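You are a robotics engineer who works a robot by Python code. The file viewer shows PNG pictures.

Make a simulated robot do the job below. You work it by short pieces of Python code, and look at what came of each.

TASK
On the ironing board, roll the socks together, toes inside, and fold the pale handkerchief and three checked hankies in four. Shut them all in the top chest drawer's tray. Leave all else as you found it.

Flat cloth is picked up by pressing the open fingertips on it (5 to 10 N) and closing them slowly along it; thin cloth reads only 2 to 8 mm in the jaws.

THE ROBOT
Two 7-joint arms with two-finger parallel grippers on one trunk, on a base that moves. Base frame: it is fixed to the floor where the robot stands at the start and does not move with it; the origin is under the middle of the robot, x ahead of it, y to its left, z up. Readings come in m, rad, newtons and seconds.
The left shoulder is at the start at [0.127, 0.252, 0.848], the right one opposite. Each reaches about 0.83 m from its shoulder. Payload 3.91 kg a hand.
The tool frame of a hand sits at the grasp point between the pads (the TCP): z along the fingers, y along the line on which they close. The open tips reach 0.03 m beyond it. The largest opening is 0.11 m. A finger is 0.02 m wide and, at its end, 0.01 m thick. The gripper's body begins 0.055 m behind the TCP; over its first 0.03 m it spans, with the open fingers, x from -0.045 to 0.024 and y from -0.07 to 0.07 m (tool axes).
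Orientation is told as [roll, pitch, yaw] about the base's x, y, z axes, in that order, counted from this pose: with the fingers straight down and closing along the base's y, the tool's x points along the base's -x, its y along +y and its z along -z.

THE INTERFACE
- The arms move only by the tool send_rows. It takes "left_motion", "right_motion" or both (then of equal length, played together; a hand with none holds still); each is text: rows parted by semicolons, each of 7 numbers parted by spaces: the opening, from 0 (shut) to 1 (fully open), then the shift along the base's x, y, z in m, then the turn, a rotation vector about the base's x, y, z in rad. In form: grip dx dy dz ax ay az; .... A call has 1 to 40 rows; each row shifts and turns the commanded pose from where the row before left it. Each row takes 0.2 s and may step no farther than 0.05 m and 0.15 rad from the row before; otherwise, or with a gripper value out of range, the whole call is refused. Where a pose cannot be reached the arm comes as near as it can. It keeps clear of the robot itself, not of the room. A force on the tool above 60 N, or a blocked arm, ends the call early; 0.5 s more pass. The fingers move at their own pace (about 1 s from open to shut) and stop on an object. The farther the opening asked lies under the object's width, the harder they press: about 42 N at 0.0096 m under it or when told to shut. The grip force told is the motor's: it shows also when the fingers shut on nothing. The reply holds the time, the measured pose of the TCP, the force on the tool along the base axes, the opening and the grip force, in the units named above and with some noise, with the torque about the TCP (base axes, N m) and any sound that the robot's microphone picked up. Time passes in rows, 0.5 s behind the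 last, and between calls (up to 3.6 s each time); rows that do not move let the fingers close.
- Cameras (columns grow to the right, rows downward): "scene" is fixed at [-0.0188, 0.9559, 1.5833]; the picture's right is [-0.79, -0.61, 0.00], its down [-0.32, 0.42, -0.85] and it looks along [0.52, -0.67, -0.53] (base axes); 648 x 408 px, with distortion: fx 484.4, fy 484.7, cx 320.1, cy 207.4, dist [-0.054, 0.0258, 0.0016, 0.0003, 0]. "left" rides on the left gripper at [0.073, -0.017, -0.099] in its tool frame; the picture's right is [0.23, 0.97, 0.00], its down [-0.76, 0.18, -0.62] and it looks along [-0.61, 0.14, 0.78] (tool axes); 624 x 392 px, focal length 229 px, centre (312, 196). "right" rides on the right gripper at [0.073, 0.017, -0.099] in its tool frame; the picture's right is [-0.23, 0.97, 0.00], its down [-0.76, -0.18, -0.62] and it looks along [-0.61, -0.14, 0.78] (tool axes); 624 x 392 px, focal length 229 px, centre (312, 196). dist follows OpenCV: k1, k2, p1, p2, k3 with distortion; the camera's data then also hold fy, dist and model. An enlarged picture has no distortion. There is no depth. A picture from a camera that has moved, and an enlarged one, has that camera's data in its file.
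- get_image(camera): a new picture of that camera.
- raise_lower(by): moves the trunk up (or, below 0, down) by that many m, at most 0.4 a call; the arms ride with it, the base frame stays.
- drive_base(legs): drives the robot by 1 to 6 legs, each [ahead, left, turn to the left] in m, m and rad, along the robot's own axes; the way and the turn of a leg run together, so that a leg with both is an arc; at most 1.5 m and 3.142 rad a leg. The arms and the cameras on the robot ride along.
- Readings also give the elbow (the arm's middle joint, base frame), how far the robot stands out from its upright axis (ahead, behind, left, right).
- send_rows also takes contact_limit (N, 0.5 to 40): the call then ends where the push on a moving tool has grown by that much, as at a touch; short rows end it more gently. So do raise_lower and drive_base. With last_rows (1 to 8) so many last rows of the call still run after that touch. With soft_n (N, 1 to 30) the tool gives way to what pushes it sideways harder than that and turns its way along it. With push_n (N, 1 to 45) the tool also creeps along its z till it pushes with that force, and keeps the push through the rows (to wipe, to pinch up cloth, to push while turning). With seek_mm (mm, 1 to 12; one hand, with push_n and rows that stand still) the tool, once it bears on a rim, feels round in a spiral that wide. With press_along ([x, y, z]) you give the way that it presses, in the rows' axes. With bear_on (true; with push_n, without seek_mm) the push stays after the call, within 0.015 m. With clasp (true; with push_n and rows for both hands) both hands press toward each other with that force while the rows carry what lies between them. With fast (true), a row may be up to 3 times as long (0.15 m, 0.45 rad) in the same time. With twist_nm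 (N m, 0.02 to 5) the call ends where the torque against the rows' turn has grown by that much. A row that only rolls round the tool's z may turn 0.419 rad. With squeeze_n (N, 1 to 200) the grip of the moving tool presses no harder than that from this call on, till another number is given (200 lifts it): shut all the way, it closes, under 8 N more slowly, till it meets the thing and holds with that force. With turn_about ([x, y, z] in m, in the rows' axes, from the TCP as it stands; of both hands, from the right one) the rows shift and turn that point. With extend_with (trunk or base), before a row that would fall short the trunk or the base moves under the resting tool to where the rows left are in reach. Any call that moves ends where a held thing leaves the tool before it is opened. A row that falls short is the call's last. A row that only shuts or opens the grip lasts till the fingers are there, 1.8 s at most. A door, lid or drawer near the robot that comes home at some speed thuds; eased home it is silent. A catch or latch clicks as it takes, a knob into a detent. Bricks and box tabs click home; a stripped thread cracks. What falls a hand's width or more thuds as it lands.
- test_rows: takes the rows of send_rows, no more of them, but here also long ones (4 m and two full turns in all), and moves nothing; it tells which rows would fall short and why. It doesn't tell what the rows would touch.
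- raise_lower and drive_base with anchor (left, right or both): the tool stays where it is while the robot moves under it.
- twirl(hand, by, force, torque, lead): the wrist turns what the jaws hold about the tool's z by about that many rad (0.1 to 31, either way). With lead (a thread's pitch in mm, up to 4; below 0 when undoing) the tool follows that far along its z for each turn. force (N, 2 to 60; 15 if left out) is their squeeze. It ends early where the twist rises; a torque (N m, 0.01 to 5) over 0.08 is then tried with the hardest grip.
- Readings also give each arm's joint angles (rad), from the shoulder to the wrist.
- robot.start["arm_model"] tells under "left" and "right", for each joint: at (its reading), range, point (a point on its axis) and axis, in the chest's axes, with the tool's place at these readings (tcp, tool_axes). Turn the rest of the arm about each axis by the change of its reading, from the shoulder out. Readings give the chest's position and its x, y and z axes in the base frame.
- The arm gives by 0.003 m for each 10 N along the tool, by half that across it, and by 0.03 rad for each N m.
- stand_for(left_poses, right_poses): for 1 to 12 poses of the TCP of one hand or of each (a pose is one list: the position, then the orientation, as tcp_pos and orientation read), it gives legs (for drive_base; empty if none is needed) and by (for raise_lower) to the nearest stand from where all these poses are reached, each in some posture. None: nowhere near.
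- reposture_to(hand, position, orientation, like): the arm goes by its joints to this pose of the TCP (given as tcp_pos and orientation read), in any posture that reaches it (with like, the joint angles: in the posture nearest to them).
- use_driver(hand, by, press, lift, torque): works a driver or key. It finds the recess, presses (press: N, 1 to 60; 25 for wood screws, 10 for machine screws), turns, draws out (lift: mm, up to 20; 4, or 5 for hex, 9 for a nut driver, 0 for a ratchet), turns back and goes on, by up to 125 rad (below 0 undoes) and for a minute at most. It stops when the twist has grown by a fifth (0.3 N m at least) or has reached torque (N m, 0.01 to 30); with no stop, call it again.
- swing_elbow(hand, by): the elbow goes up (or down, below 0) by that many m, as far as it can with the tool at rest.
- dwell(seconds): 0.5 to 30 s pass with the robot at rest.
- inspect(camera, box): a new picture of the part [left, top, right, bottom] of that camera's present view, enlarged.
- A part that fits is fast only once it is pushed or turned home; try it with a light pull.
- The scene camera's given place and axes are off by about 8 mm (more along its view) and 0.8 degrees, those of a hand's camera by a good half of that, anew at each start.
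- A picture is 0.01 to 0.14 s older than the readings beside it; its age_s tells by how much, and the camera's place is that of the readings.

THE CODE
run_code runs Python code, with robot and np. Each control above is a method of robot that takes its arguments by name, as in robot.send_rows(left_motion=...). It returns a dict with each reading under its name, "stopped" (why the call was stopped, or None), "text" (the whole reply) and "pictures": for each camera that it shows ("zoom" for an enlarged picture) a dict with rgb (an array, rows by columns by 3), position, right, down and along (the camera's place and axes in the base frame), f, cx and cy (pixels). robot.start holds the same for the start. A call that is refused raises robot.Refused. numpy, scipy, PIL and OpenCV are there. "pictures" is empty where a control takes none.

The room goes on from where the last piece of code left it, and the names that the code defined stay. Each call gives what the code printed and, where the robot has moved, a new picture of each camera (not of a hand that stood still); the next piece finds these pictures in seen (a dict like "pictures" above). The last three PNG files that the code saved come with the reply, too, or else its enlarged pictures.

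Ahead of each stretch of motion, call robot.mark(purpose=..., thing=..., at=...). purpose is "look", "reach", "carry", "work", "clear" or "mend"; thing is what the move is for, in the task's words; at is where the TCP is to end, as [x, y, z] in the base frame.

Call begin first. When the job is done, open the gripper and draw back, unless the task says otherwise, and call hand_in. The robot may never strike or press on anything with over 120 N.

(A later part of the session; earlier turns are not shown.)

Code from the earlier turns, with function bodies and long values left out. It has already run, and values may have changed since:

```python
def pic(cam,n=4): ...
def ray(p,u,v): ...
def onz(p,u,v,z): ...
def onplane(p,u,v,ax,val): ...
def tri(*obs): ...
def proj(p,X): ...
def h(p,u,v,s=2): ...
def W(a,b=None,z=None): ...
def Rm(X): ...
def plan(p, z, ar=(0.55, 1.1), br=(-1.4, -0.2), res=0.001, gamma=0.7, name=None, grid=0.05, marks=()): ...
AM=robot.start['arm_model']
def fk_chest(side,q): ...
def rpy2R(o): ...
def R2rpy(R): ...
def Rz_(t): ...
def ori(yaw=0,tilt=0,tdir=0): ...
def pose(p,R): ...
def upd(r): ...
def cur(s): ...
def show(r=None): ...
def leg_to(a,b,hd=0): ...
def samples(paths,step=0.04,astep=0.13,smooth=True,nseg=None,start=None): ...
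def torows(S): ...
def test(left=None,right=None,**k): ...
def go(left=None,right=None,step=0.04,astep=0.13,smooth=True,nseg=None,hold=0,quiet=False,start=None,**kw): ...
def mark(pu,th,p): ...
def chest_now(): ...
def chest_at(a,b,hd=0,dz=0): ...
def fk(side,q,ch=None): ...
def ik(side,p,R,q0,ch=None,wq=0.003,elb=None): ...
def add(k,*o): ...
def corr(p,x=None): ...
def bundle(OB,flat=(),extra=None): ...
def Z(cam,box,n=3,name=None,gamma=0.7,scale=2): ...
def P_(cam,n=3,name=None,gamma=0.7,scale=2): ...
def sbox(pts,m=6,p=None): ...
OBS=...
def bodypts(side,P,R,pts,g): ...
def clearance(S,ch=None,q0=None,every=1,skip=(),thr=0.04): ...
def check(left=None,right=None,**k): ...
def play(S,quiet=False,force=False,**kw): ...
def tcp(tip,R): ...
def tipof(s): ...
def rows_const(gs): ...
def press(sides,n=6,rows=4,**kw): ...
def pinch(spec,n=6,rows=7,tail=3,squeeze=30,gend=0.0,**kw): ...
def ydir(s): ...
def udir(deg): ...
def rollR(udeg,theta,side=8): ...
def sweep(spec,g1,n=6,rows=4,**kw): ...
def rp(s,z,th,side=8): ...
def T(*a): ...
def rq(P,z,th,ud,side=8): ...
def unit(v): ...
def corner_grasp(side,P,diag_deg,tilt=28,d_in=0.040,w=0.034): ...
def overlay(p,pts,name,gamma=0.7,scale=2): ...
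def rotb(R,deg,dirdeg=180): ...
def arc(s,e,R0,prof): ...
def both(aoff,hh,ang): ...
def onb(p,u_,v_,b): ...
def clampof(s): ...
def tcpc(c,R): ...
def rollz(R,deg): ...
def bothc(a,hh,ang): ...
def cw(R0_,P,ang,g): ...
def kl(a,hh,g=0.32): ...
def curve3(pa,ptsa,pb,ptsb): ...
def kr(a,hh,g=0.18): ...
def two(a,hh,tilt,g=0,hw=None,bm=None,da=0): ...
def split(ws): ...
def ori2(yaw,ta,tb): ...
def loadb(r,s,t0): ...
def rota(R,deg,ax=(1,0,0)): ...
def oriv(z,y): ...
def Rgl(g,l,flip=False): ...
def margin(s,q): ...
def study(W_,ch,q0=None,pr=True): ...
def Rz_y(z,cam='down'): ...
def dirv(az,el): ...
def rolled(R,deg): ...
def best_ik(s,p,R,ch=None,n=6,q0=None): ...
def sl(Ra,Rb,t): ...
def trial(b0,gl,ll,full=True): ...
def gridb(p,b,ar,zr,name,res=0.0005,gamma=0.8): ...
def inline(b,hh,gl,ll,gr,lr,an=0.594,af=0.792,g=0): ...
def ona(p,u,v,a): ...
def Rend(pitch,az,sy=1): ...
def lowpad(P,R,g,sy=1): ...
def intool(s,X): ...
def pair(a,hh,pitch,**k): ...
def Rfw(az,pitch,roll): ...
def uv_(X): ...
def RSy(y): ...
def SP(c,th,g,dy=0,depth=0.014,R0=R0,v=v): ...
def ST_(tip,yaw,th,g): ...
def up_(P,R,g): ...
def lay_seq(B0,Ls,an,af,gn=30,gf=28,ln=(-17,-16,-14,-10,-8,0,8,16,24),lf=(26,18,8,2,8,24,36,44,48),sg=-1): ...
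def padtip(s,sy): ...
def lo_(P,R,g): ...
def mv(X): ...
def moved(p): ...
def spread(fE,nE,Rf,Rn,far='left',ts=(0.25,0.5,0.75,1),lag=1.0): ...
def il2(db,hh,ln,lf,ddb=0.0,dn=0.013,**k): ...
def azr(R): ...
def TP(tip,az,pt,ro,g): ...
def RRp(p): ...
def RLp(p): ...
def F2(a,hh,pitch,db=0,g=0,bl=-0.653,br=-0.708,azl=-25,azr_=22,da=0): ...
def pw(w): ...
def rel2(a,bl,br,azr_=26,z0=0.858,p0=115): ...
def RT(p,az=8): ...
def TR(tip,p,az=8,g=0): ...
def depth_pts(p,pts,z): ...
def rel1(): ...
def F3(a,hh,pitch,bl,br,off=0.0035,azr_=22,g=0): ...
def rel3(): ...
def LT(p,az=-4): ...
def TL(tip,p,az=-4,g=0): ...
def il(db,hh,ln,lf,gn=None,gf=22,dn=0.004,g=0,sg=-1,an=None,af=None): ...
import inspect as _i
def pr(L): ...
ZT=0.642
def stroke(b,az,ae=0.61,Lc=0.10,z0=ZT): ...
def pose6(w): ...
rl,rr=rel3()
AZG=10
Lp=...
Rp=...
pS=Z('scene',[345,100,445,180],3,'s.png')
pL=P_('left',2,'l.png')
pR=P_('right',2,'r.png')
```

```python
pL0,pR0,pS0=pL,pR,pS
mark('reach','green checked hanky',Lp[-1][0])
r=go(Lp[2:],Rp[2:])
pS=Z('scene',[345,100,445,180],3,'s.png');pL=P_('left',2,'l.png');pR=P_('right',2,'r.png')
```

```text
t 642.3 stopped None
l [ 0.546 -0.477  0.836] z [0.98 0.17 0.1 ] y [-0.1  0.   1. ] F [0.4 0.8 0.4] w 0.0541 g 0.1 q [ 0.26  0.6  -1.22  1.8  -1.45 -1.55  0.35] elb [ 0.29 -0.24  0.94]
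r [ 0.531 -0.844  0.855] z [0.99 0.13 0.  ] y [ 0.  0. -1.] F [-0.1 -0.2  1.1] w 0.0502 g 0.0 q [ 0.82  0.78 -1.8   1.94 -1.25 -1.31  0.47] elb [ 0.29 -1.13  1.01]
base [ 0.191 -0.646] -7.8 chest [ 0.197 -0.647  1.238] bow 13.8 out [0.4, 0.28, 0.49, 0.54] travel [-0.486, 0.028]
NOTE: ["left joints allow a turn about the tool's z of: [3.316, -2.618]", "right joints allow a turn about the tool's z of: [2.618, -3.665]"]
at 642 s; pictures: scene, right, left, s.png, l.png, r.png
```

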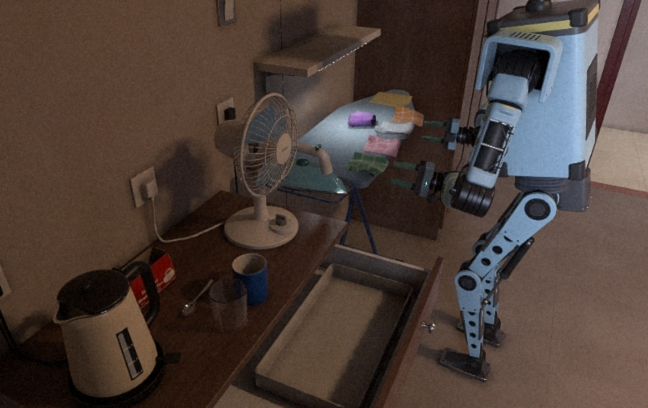

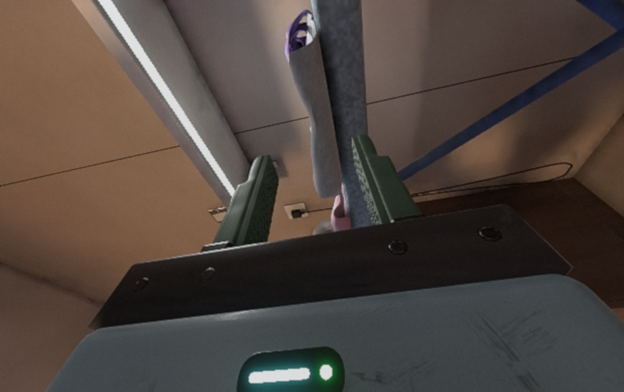

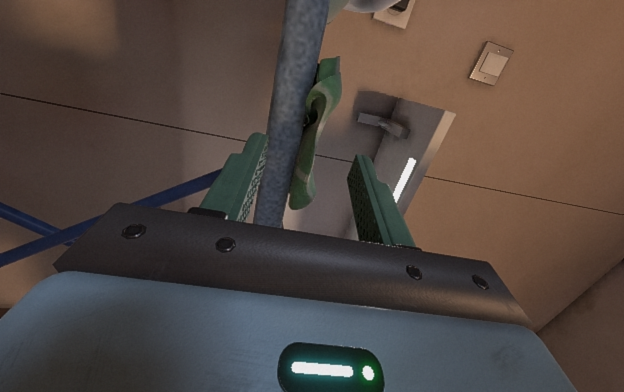

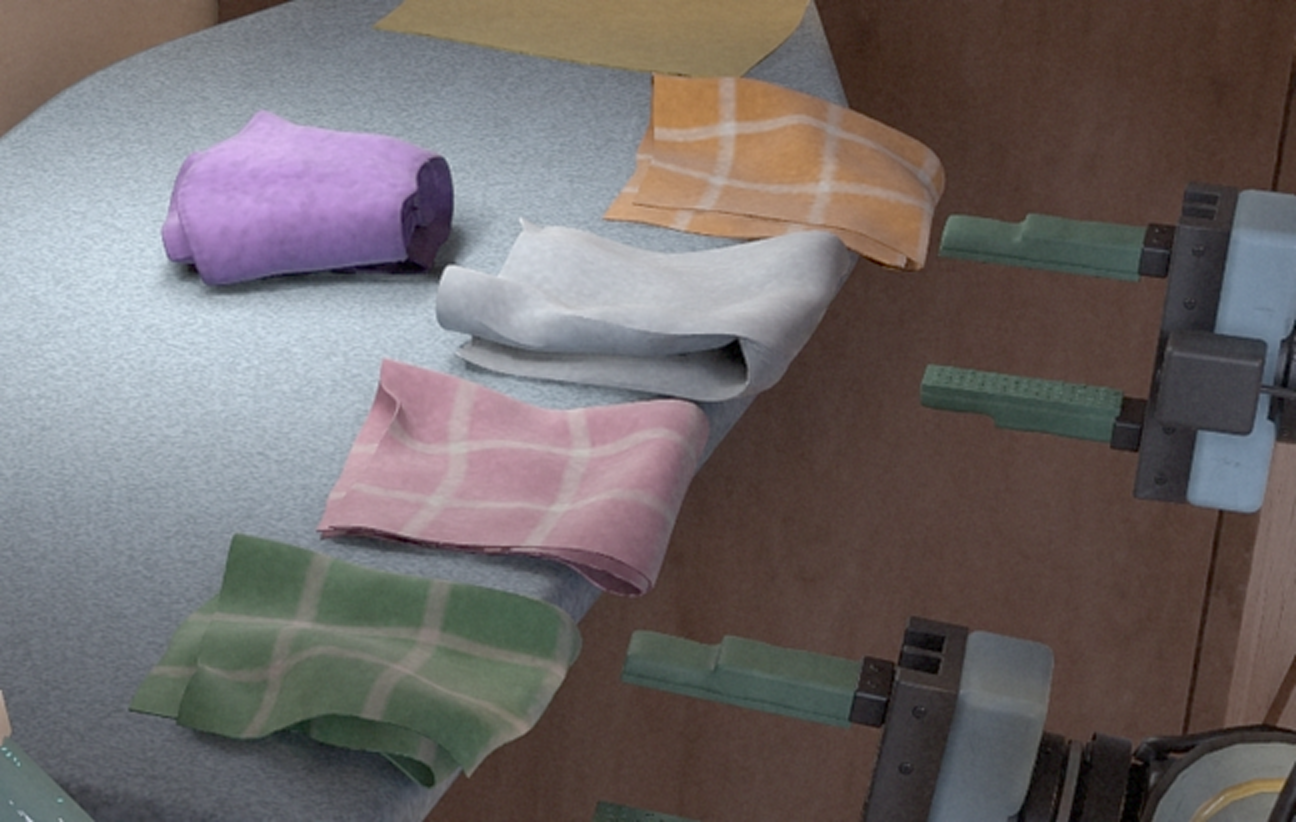

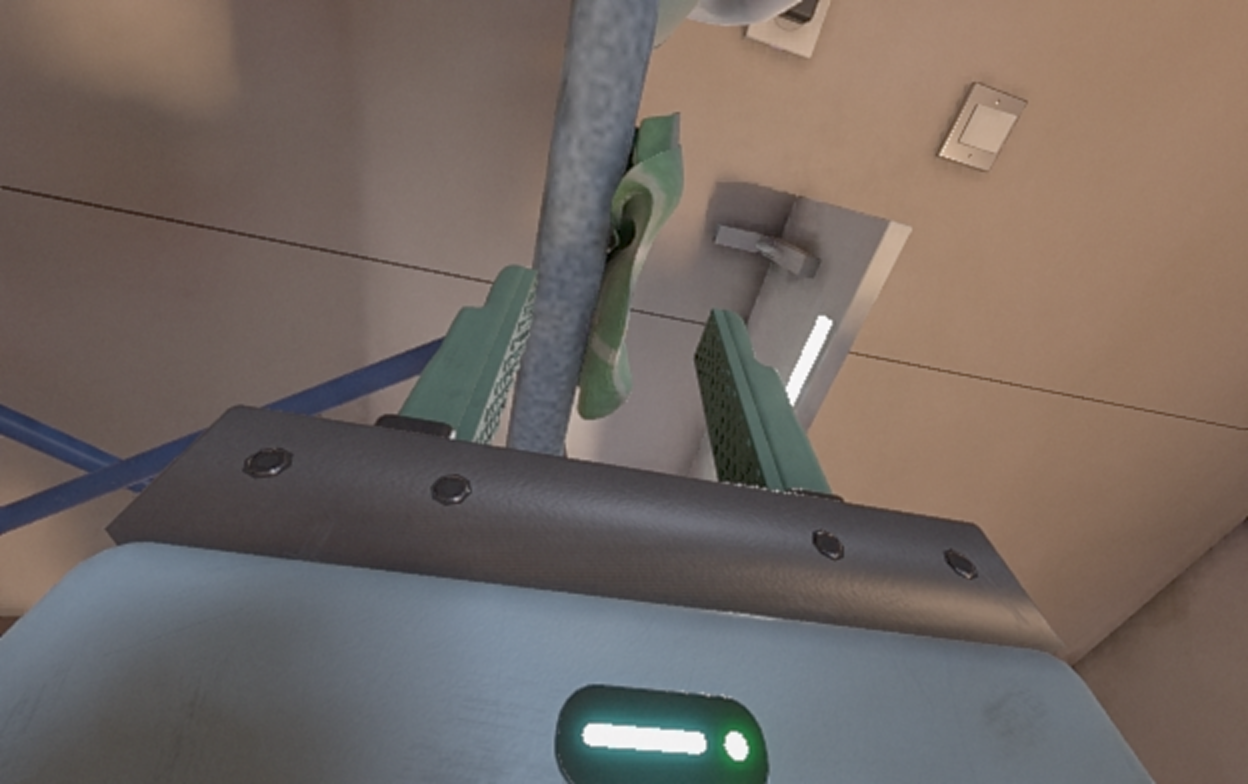

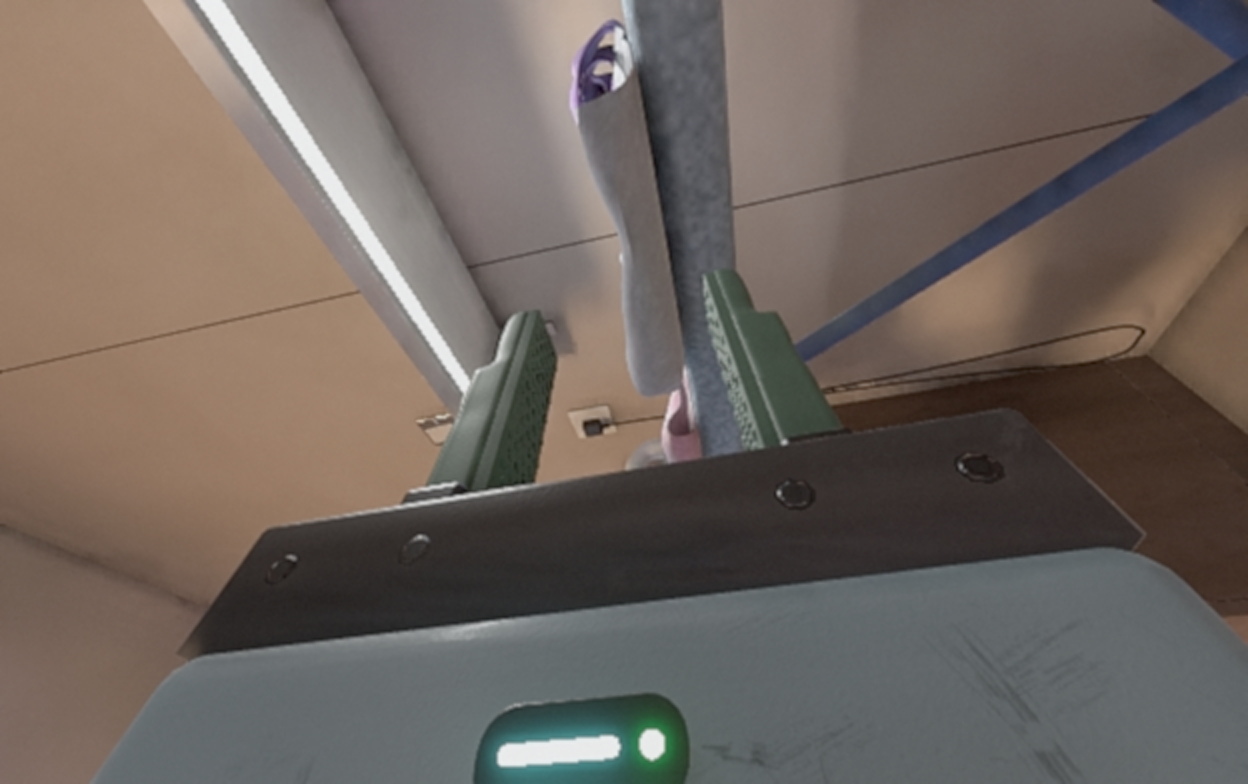

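```python
print(T(h(pL,612,358),h(pL0,364,224)),T(h(pL,612,358),h(pS,568,668)))
print(T(h(pL,640,182),h(pL0,338,68)),T(h(pL,640,182),h(pS,530,728)))
for uv in [(337,60),(345,150),(365,230),(385,300)]: print(Rm(onz(pL0,uv[0]/2,uv[1]/2,0.845)))
print('pale')
for uv in [(936,20),(915,120),(890,215),(878,270),(850,298)]: print(Rm(onz(pR0,uv[0]/2,uv[1]/2,0.852)))
pT=Z('scene',[230,235,460,408],3,'t.png')
```

```text
(array([ 0.599, -0.496,  0.84 ]), [0.0004, 0.0004]) (array([ 0.598, -0.497,  0.842]), [0.0026, 0.0026])
(array([ 0.599, -0.443,  0.837]), [0.0114, 0.0114]) (array([ 0.593, -0.436,  0.842]), [0.0091, 0.0091])
[ 0.595 -0.451  0.845]
[ 0.594 -0.472  0.845]
[ 0.597 -0.496  0.845]
[ 0.601 -0.523  0.845]
pale
[ 0.599 -0.842  0.852]
[ 0.597 -0.82   0.852]
[ 0.597 -0.792  0.852]
[ 0.596 -0.771  0.852]
[ 0.603 -0.753  0.852]
at 642 s; pictures: t.png
```

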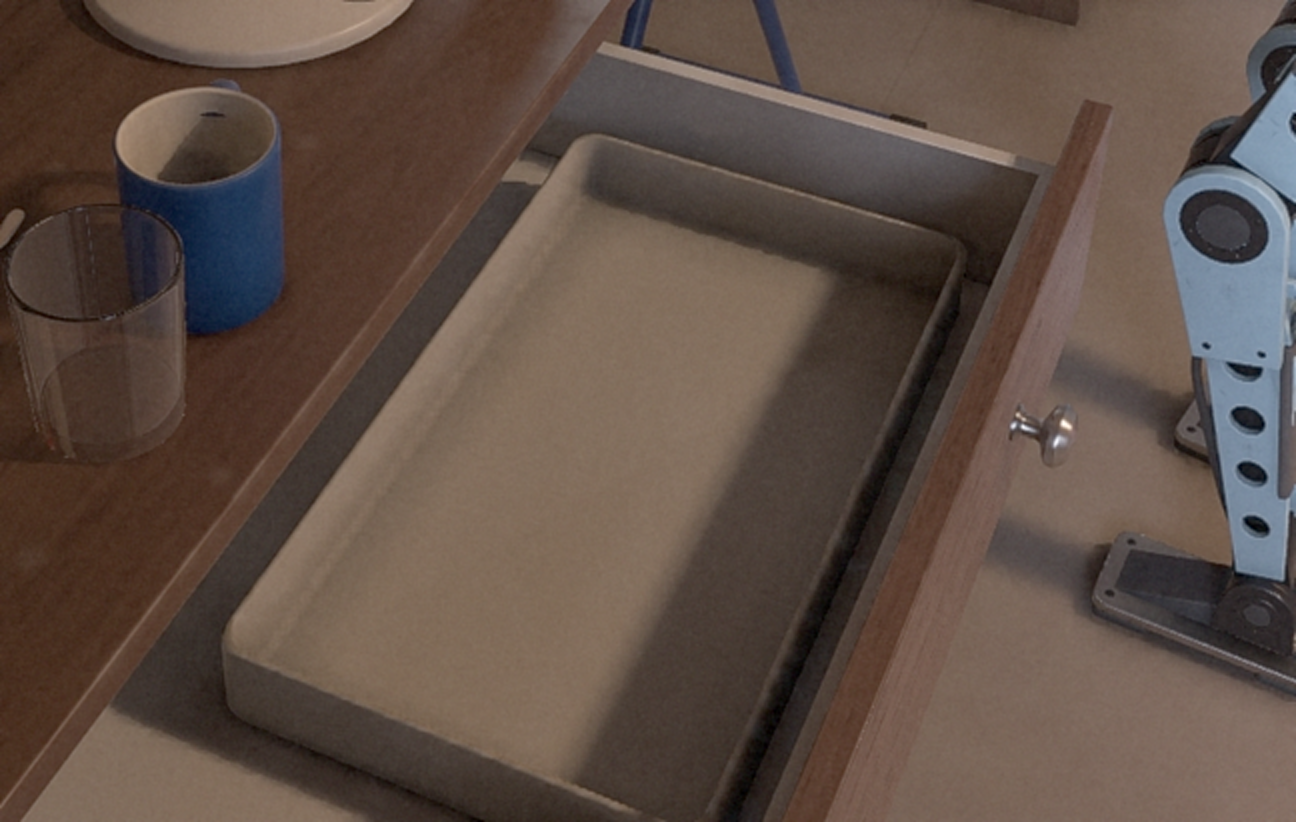

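```python
bg=-0.474
G=[lowpad([0.603,bg,0.817],LT(-5,AZG),0.46,1),lowpad([0.6145,bg,0.827],LT(-3,AZG),0.42,1),lowpad([0.615,bg,0.837],LT(0,AZG),0.25,1),TL([0.615,bg,0.842],0,AZG,0.0)]
mark('reach','green checked hanky',G[-1][0])
r=go(G,None,step=[0.015,0.009,0.007,0.01],nseg=[0,0,3,3],hold=2)
zl=Z('left',[240,30,400,230],4,'zl.png');pS=Z('scene',[340,135,410,185],3,'s.png')
CY=[TL([0.607,bg,0.875],12,AZG),TL([0.588,-0.468,0.915],23,AZG),TL([0.568,-0.44,0.925],26,AZG),TL([0.558,-0.35,0.915],27,AZG),TL([0.555,-0.20,0.915],35,AZG),TL([0.555,-0.02,0.90],44,AZG),TL([0.555,0.098,0.865],50,AZG)]
print(check(CY,None,step=[0.015,0.02,0.025,0.035,0.04,0.04,0.03]))
```

```text
t 644.8 stopped None
l [ 0.585 -0.479  0.842] z [0.98 0.18 0.  ] y [-0.   -0.01  1.  ] F [0.2 1.2 0.4] w 0.0026 g 42.0 q [ 0.31  0.61 -1.15  1.85 -1.3  -1.45  0.25] elb [ 0.3  -0.24  0.95]
r [ 0.531 -0.844  0.855] z [0.99 0.13 0.  ] y [-0.  0. -1.] F [-0.1 -0.1  1.3] w 0.0502 g 0.1 q [ 0.82  0.78 -1.8   1.94 -1.25 -1.31  0.47] elb [ 0.29 -1.13  1.01]
base [ 0.191 -0.646] -7.8 chest [ 0.197 -0.647  1.238] bow 13.8 out [0.4, 0.28, 0.49, 0.54] travel [-0.486, 0.028]
NOTE: ["left joints allow a turn about the tool's z of: [3.316, -2.793]"]
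TEST 25 rows: left hand would fall short: row 9, 10, 11, 12, 13, 14, 15 (row 9: joint 4 at its end (1 is at the shoulder); short by 0.013 m and 0.0 rad; another posture of the arm reaches the last pose; with extend_with the robot looks for a place from which the rows are in reach)
left ik err 0.0075 q [ 0.06  1.83 -1.14  1.4  -1.77 -0.39  2.12] elb [ 0.32 -0.08  1.29]
right ik err 0.0000 q [ 0.82  0.78 -1.8   1.94 -1.25 -1.31  0.47] elb [ 0.29 -1.13  1.01]
hands (0.251, 'wrist', 'body', 2)
near: {('left', 'green'): (0.003, 'fing', 0)}
False
at 645 s; pictures: scene, left, zl.png, s.png
```

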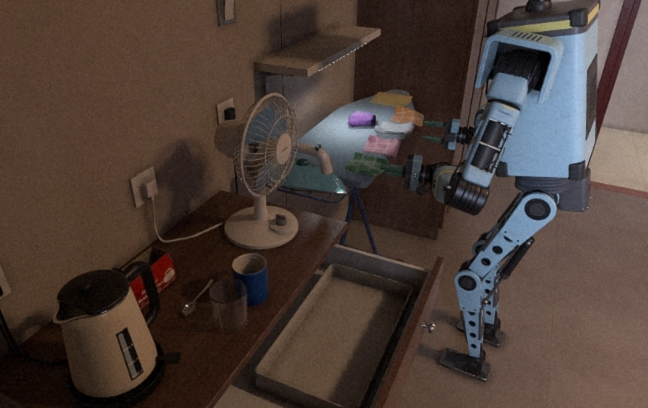

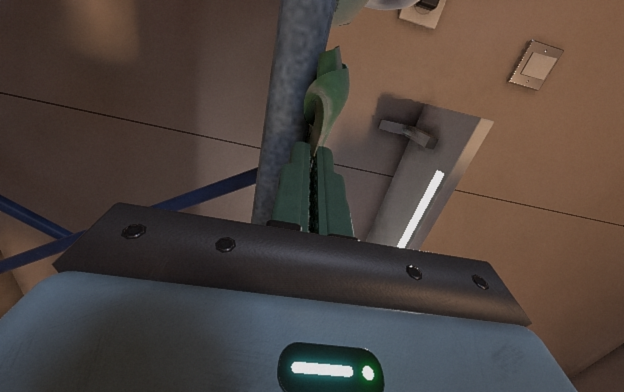

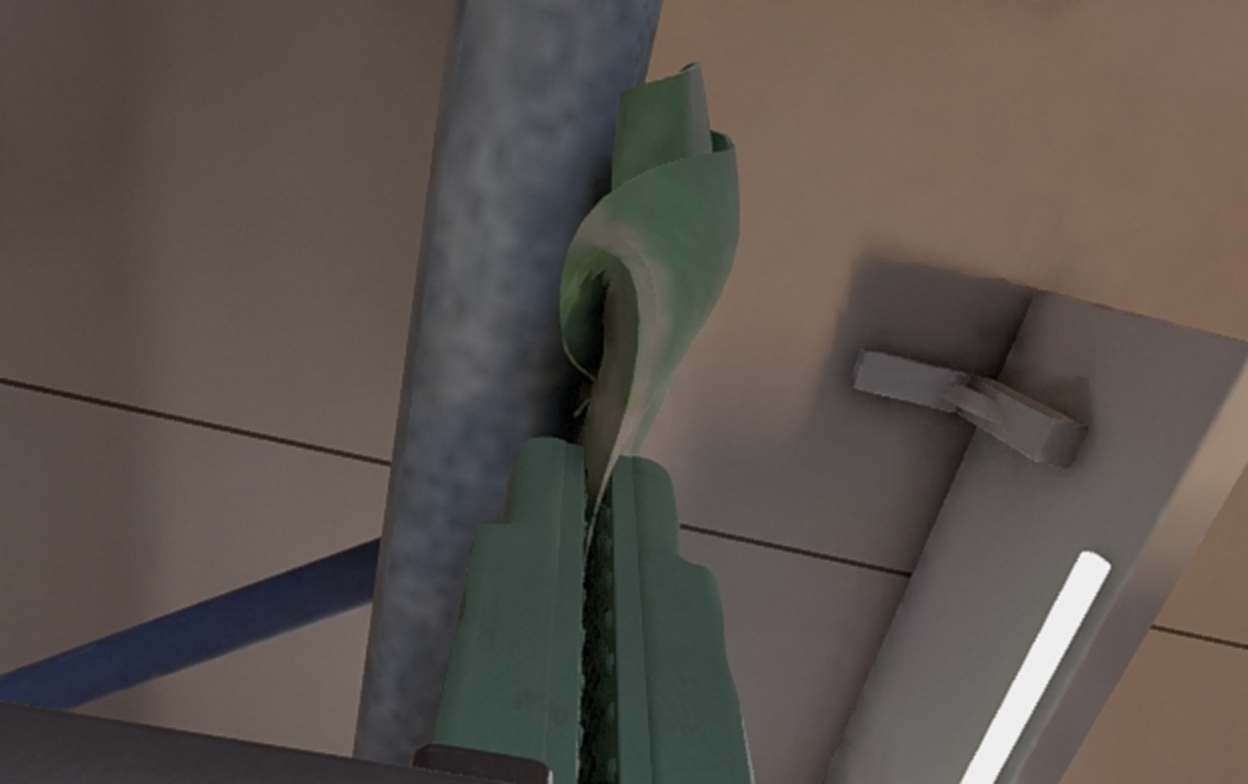

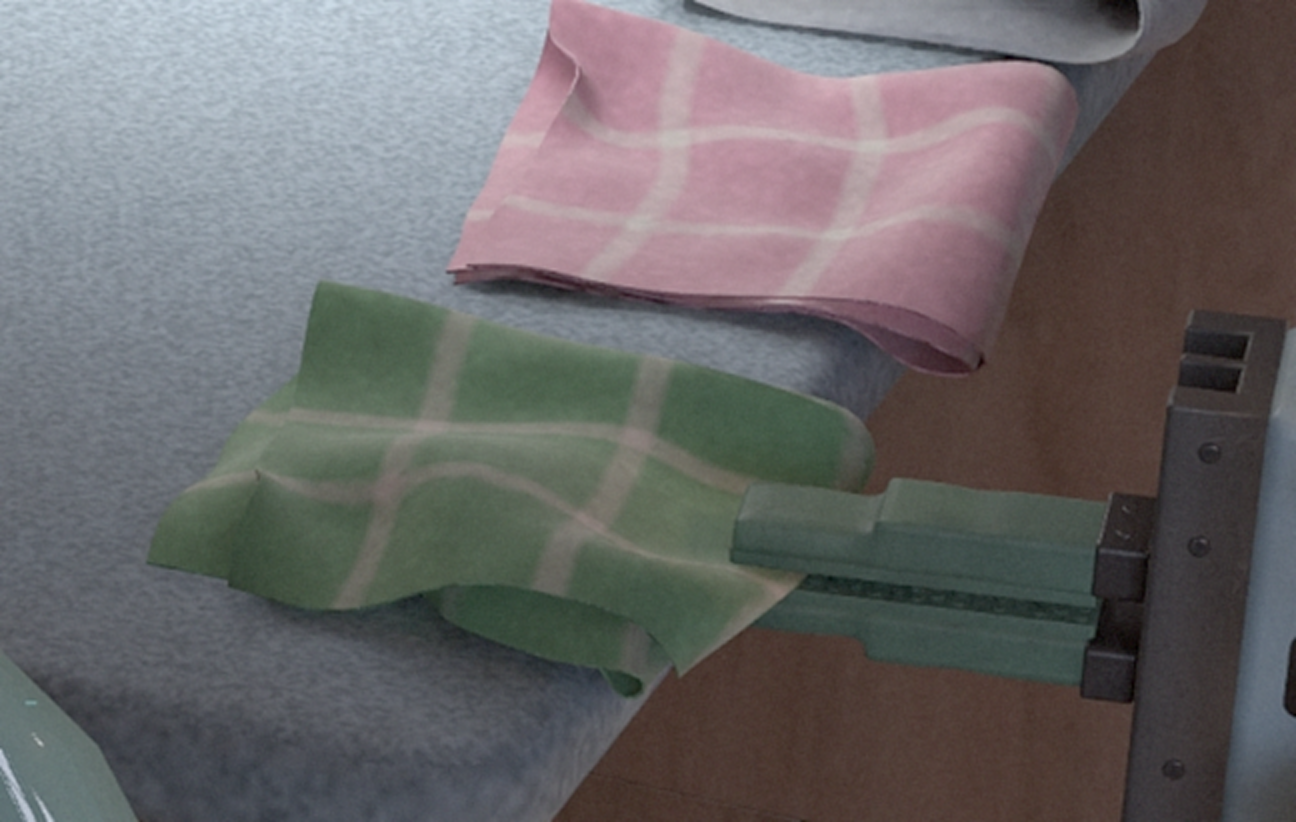

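```python
CY=[TL([0.607,bg,0.875],10,AZG),TL([0.585,-0.470,0.912],18,AZG),TL([0.560,-0.445,0.918],19,AZG),TL([0.552,-0.35,0.908],20,AZG),TL([0.552,-0.20,0.91],31,AZG),TL([0.555,-0.02,0.90],43,AZG),TL([0.555,0.098,0.865],50,AZG)]
stp=[0.015,0.018,0.02,0.03,0.038,0.038,0.03]
if check(CY,None,step=stp):
    mark('carry','green checked hanky',CY[-1][0])
    r=go(CY,None,step=stp)
    pL=P_('left',2,'l.png');pS=Z('scene',[230,200,460,373],3,'s.png')
```

```text
TEST 26 rows: every row is in reach
left ik err 0.0001 q [-0.02  1.84 -1.09  1.4  -1.72 -0.42  2.11] elb [ 0.32 -0.08  1.29]
right ik err 0.0000 q [ 0.82  0.78 -1.8   1.94 -1.25 -1.31  0.47] elb [ 0.29 -1.13  1.01]
hands (0.251, 'wrist', 'body', 2)
near: {('left', 'green'): (0.003, 'fing', 0)}
t 650.5 stopped None
l [0.537 0.093 0.887] z [ 0.63  0.18 -0.76] y [0.77 0.   0.64] F [0.3 1.  0. ] w 0.0026 g 41.9 q [ 0.04  1.83 -1.12  1.4  -1.75 -0.39  2.12] elb [ 0.32 -0.08  1.29]
r [ 0.531 -0.844  0.855] z [0.99 0.13 0.  ] y [-0.  0. -1.] F [ 0.1 -0.5  1.3] w 0.0502 g 0.1 q [ 0.82  0.78 -1.8   1.94 -1.25 -1.31  0.47] elb [ 0.29 -1.13  1.01]
base [ 0.191 -0.646] -7.8 chest [ 0.197 -0.647  1.238] bow 13.9 out [0.4, 0.28, 0.84, 0.54] travel [-0.486, 0.028]
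NOTE: ["left joints allow a turn about the tool's z of: [5.76, -0.873]"]
at 651 s; pictures: scene, left, l.png, s.png
```

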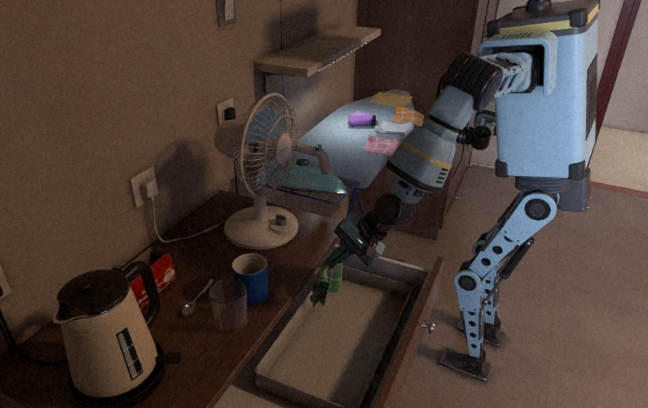

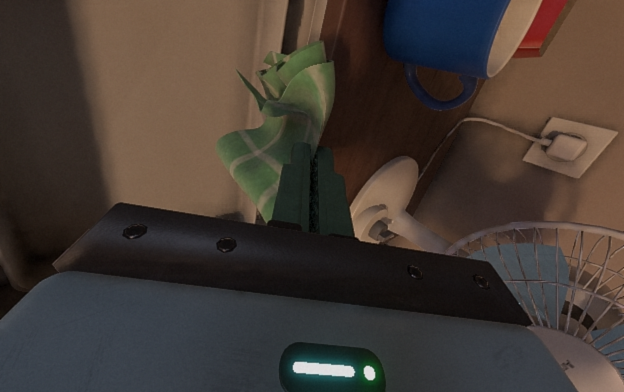

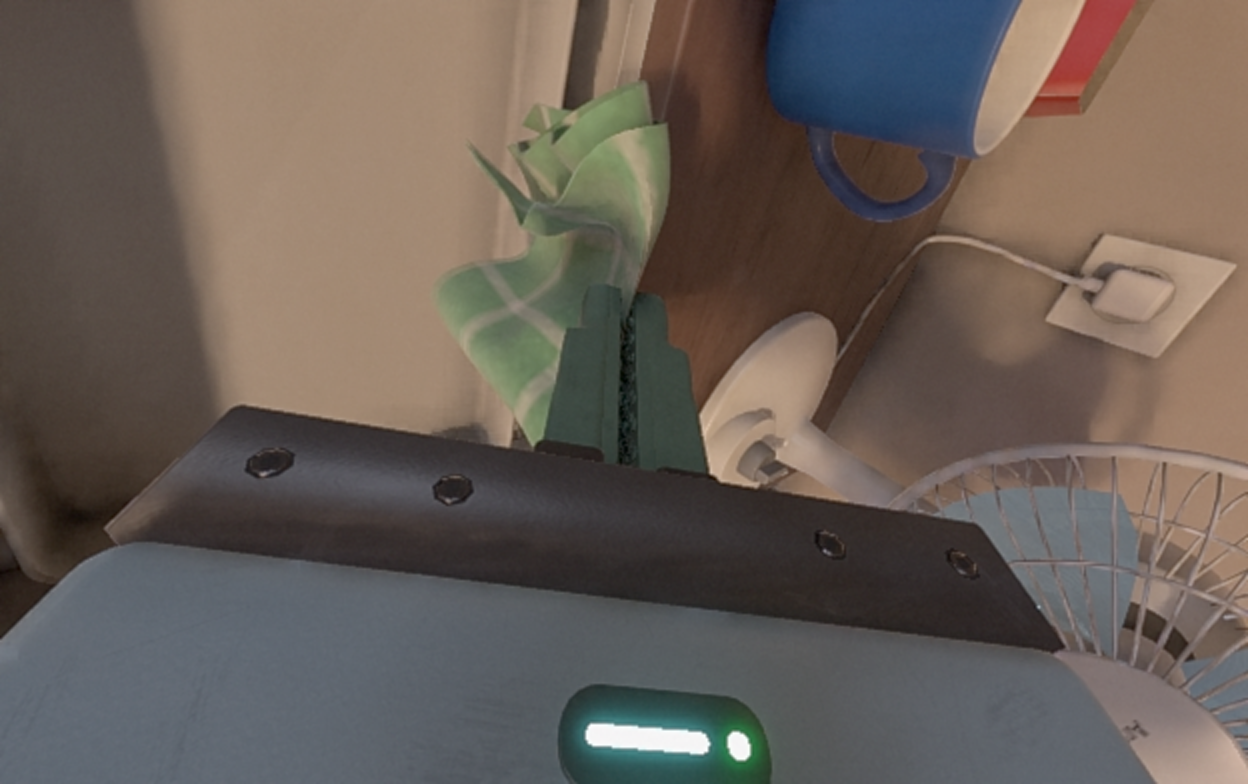

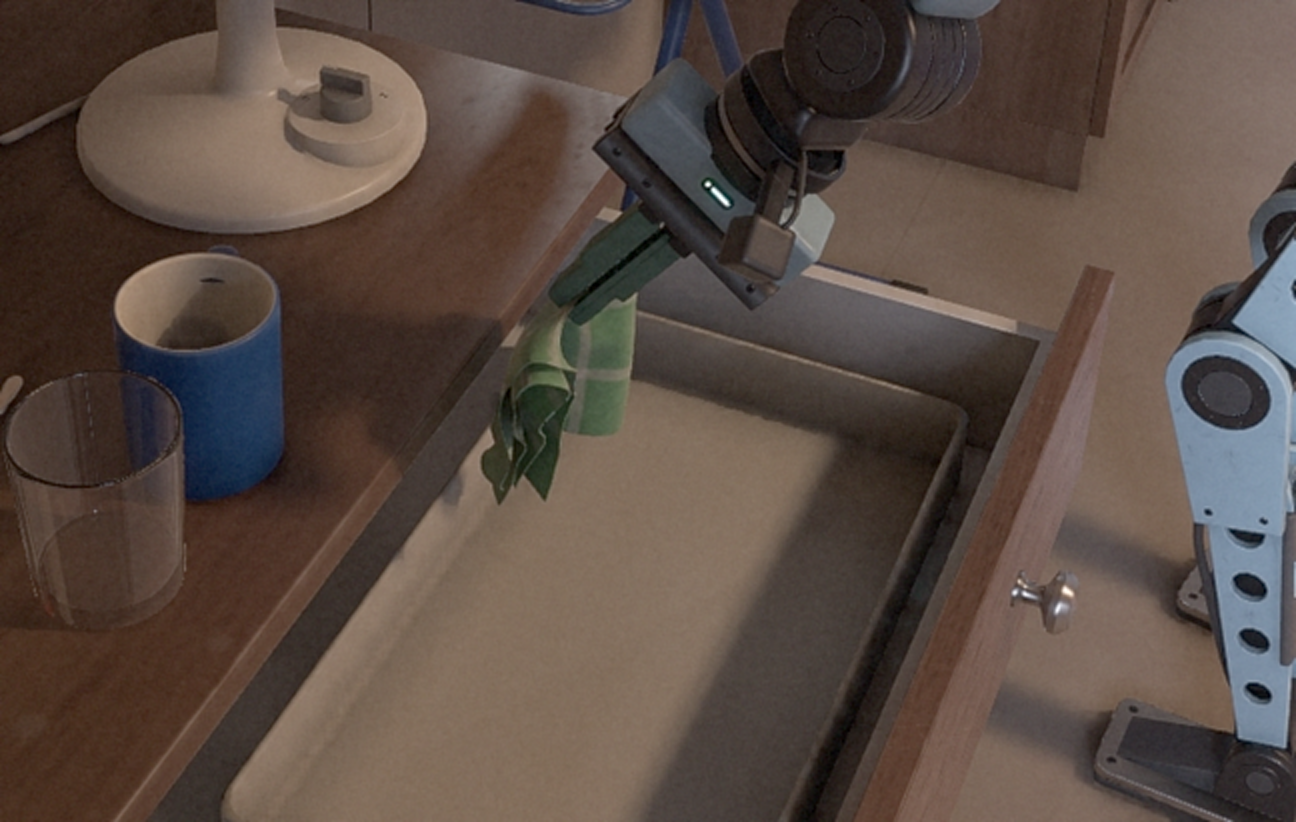

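```python
zs=Z('scene',[295,240,365,310],3,'zs.png')
zl=Z('left',[200,20,360,230],3,'zl.png')
pL=P_('left',2,'l.png',gamma=0.55)
```

```text
at 651 s; pictures: zs.png, zl.png, l.png
```

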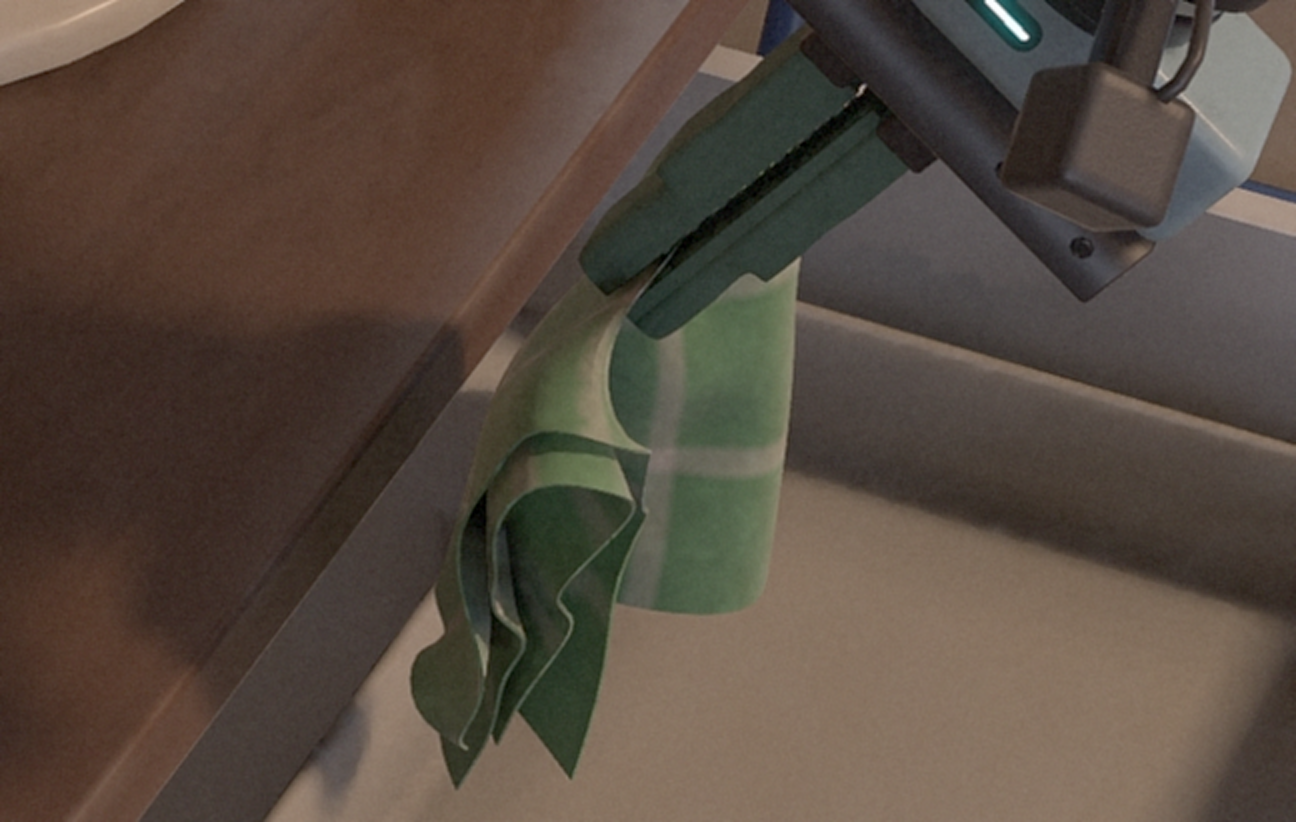

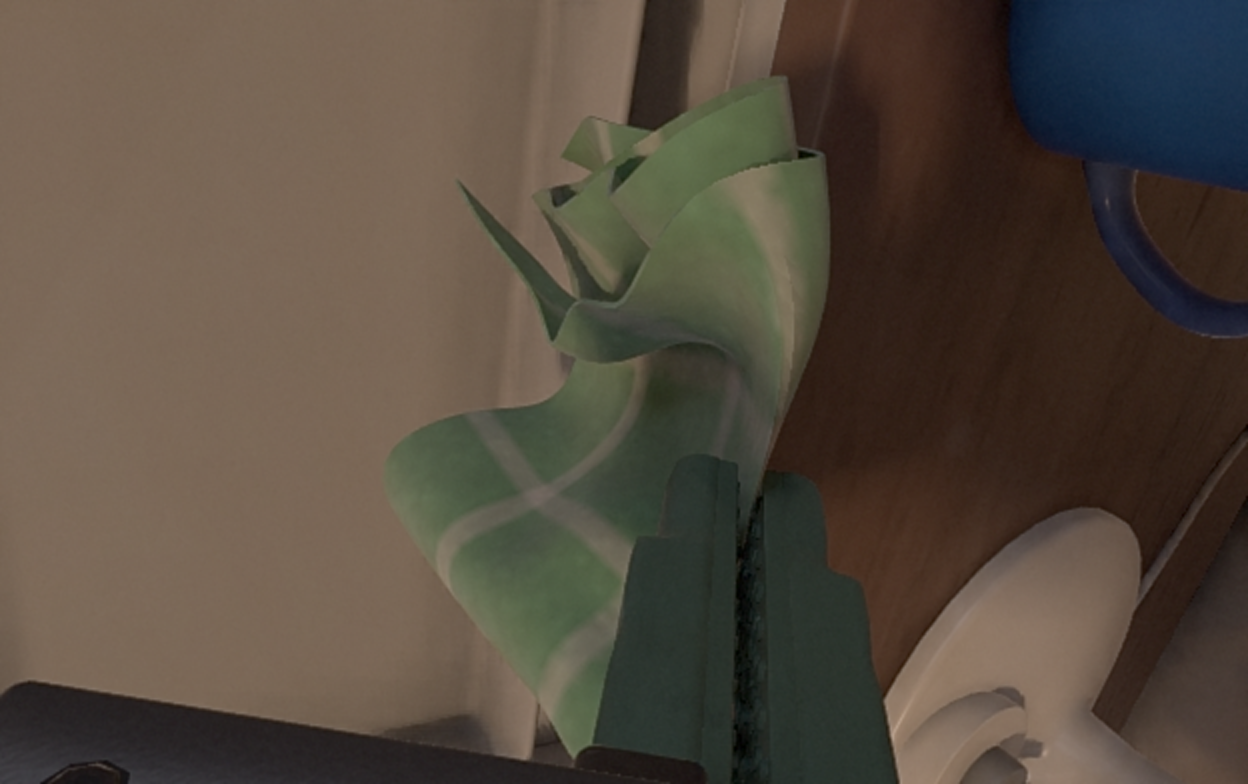

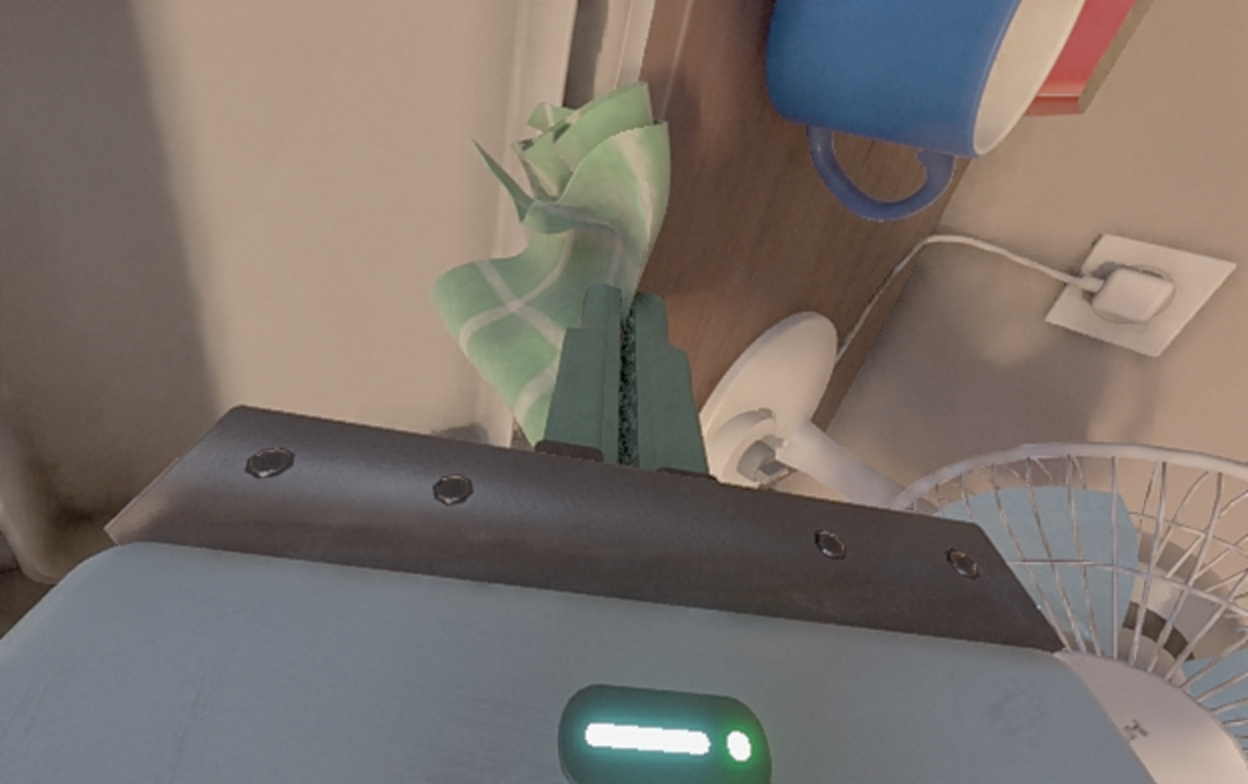

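```python
print('raw bottom',T(h(zs,572,777),h(zl,459,181)))
print('tube bottom',T(h(zs,762,598),h(zl,385,465)))
print('raw 2',T(h(zs,458,788),h(zl,563,157)))
print('stripe x',T(h(zs,662,462),h(zl,538,496)))
print(tipof('left'))
# tray lines: far rim
for uv in [(577,0),(566,100)]:
    print('far rim L',[Rm(onz(pL,uv[0]/2,uv[1]/2,z)).round(3) for z in (0.68,0.695,0.71)])
for uv in [(540,185),(400,385),(232,615)]:
    print('far rim S',[Rm(onz(pT,uv[0]/2,uv[1]/2,z)).round(3) for z in (0.68,0.695,0.71)])
for uv in [(512,0),(505,100),(490,420)]:
    print('far floor L',[Rm(onz(pL,uv[0]/2,uv[1]/2,z)).round(3) for z in (0.625,0.64,0.655)])
for uv in [(575,215),(430,420),(275,640)]:
    print('far floor S',[Rm(onz(pT,uv[0]/2,uv[1]/2,z)).round(3) for z in (0.625,0.64,0.655)])
for uv in [(150,0),(188,200),(218,400)]:
    print('shadow L',[Rm(onz(pL,uv[0]/2,uv[1]/2,z)).round(3) for z in (0.625,0.64,0.655)])
for uv in [(832,280),(720,500),(580,780)]:
    print('shadow S',[Rm(onz(pT,uv[0]/2,uv[1]/2,z)).round(3) for z in (0.625,0.64,0.655)])
for uv in [(688,0),(672,90)]:
    print('chest edge L',[Rm(onz(pL,uv[0]/2,uv[1]/2,z)).round(3) for z in (0.785,0.797,0.81)])
for uv in [(500,155),(250,470),(20,780)]:
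    print('chest edge S',[Rm(onz(pT,uv[0]/2,uv[1]/2,z)).round(3) for z in (0.785,0.797,0.81)])
```

```text
raw bottom (array([0.548, 0.136, 0.759]), [0.0011, 0.0011])
tube bottom (array([0.532, 0.072, 0.763]), [0.0014, 0.0014])
raw 2 (array([0.571, 0.146, 0.758]), [0.0034, 0.0034])
stripe x (array([0.553, 0.078, 0.797]), [0.0011, 0.0011])
[0.555 0.098 0.865]
far rim L [array([0.644, 0.213, 0.68 ]), array([0.634, 0.209, 0.695]), array([0.624, 0.206, 0.71 ])]
far rim L [array([0.647, 0.164, 0.68 ]), array([0.636, 0.163, 0.695]), array([0.626, 0.162, 0.71 ])]
far rim S [array([ 0.637, -0.06 ,  0.68 ]), array([ 0.63 , -0.043,  0.695]), array([ 0.623, -0.027,  0.71 ])]
far rim S [array([0.636, 0.129, 0.68 ]), array([0.629, 0.143, 0.695]), array([0.621, 0.156, 0.71 ])]
far rim S [array([0.638, 0.304, 0.68 ]), array([0.631, 0.315, 0.695]), array([0.623, 0.326, 0.71 ])]
far floor L [array([0.634, 0.21 , 0.625]), array([0.626, 0.207, 0.64 ]), array([0.617, 0.204, 0.655])]
far floor L [array([0.636, 0.155, 0.625]), array([0.627, 0.155, 0.64 ]), array([0.619, 0.155, 0.655])]
far floor L [array([ 0.653, -0.115,  0.625]), array([ 0.644, -0.103,  0.64 ]), array([ 0.635, -0.092,  0.655])]
far floor S [array([ 0.632, -0.103,  0.625]), array([ 0.625, -0.087,  0.64 ]), array([ 0.618, -0.071,  0.655])]
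far floor S [array([0.635, 0.097, 0.625]), array([0.628, 0.111, 0.64 ]), array([0.621, 0.124, 0.655])]
far floor S [array([0.637, 0.27 , 0.625]), array([0.63 , 0.281, 0.64 ]), array([0.623, 0.291, 0.655])]
shadow L [array([0.463, 0.154, 0.625]), array([0.462, 0.153, 0.64 ]), array([0.462, 0.153, 0.655])]
shadow L [array([0.462, 0.07 , 0.625]), array([0.462, 0.073, 0.64 ]), array([0.461, 0.077, 0.655])]
shadow L [array([ 0.458, -0.052,  0.625]), array([ 0.458, -0.043,  0.64 ]), array([ 0.457, -0.034,  0.655])]
shadow S [array([ 0.463, -0.115,  0.625]), array([ 0.459, -0.098,  0.64 ]), array([ 0.454, -0.082,  0.655])]
shadow S [array([0.462, 0.083, 0.625]), array([0.458, 0.097, 0.64 ]), array([0.454, 0.11 , 0.655])]
shadow S [array([0.461, 0.28 , 0.625]), array([0.457, 0.29 , 0.64 ]), array([0.453, 0.301, 0.655])]
chest edge L [array([0.627, 0.206, 0.785]), array([0.615, 0.202, 0.797]), array([0.602, 0.198, 0.81 ])]
chest edge L [array([0.63 , 0.174, 0.785]), array([0.618, 0.172, 0.797]), array([0.605, 0.17 , 0.81 ])]
chest edge S [array([0.616, 0.043, 0.785]), array([0.61 , 0.056, 0.797]), array([0.603, 0.071, 0.81 ])]
chest edge S [array([0.622, 0.302, 0.785]), array([0.616, 0.312, 0.797]), array([0.609, 0.323, 0.81 ])]
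chest edge S [array([0.621, 0.486, 0.785]), array([0.614, 0.493, 0.797]), array([0.607, 0.5  , 0.81 ])]
at 651 s; pictures: none, as the robot has not moved
```

```python
OBS.pop('green',None)
OBS['rimN']=([0.380,-0.10,0.63],[0.390,0.335,0.697]);OBS['rimR']=([0.38,-0.10,0.63],[0.635,-0.092,0.697]);OBS['rimL']=([0.38,0.327,0.63],[0.635,0.335,0.697])
OBS['chest']=([0.612,-0.185,0.765],[1.07,0.69,0.798])
D1=[TL([0.558,0.098,0.825],36,AZG),TL([0.572,0.098,0.775],24,AZG)]
if check(D1,None,step=0.018,astep=0.08):
    mark('carry','green checked hanky',D1[-1][0])
    r=go(D1,None,step=0.018,astep=0.08)
    zs=Z('scene',[280,255,380,355],3,'zs.png');zl=P_('left',2,'l.png')
```

```text
TEST 8 rows: every row is in reach
left ik err 0.0000 q [ 0.14  1.32 -1.17  0.9  -1.66 -0.84  1.95] elb [ 0.29 -0.09  1.12]
right ik err 0.0000 q [ 0.82  0.78 -1.8   1.94 -1.25 -1.31  0.47] elb [ 0.29 -1.13  1.01]
hands (0.517, 'upper', 'upper', 8)
near: {}
t 653.3 stopped None
l [0.545 0.093 0.788] z [ 0.9   0.17 -0.4 ] y [ 0.41 -0.    0.91] F [0.1 1.3 0.1] w 0.0026 g 41.9 q [ 0.15  1.32 -1.18  0.9  -1.66 -0.85  1.96] elb [ 0.29 -0.09  1.12]
r [ 0.531 -0.844  0.855] z [0.99 0.13 0.  ] y [-0.  0. -1.] F [ 0.2 -0.1  1.3] w 0.0502 g 0.1 q [ 0.82  0.78 -1.8   1.94 -1.25 -1.31  0.47] elb [ 0.29 -1.13  1.01]
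base [ 0.191 -0.646] -7.8 chest [ 0.197 -0.647  1.238] bow 13.9 out [0.4, 0.28, 0.84, 0.54] travel [-0.486, 0.028]
NOTE: ["left joints allow a turn about the tool's z of: [4.887, -1.047]"]
at 654 s; pictures: scene, left, zs.png, l.png
```

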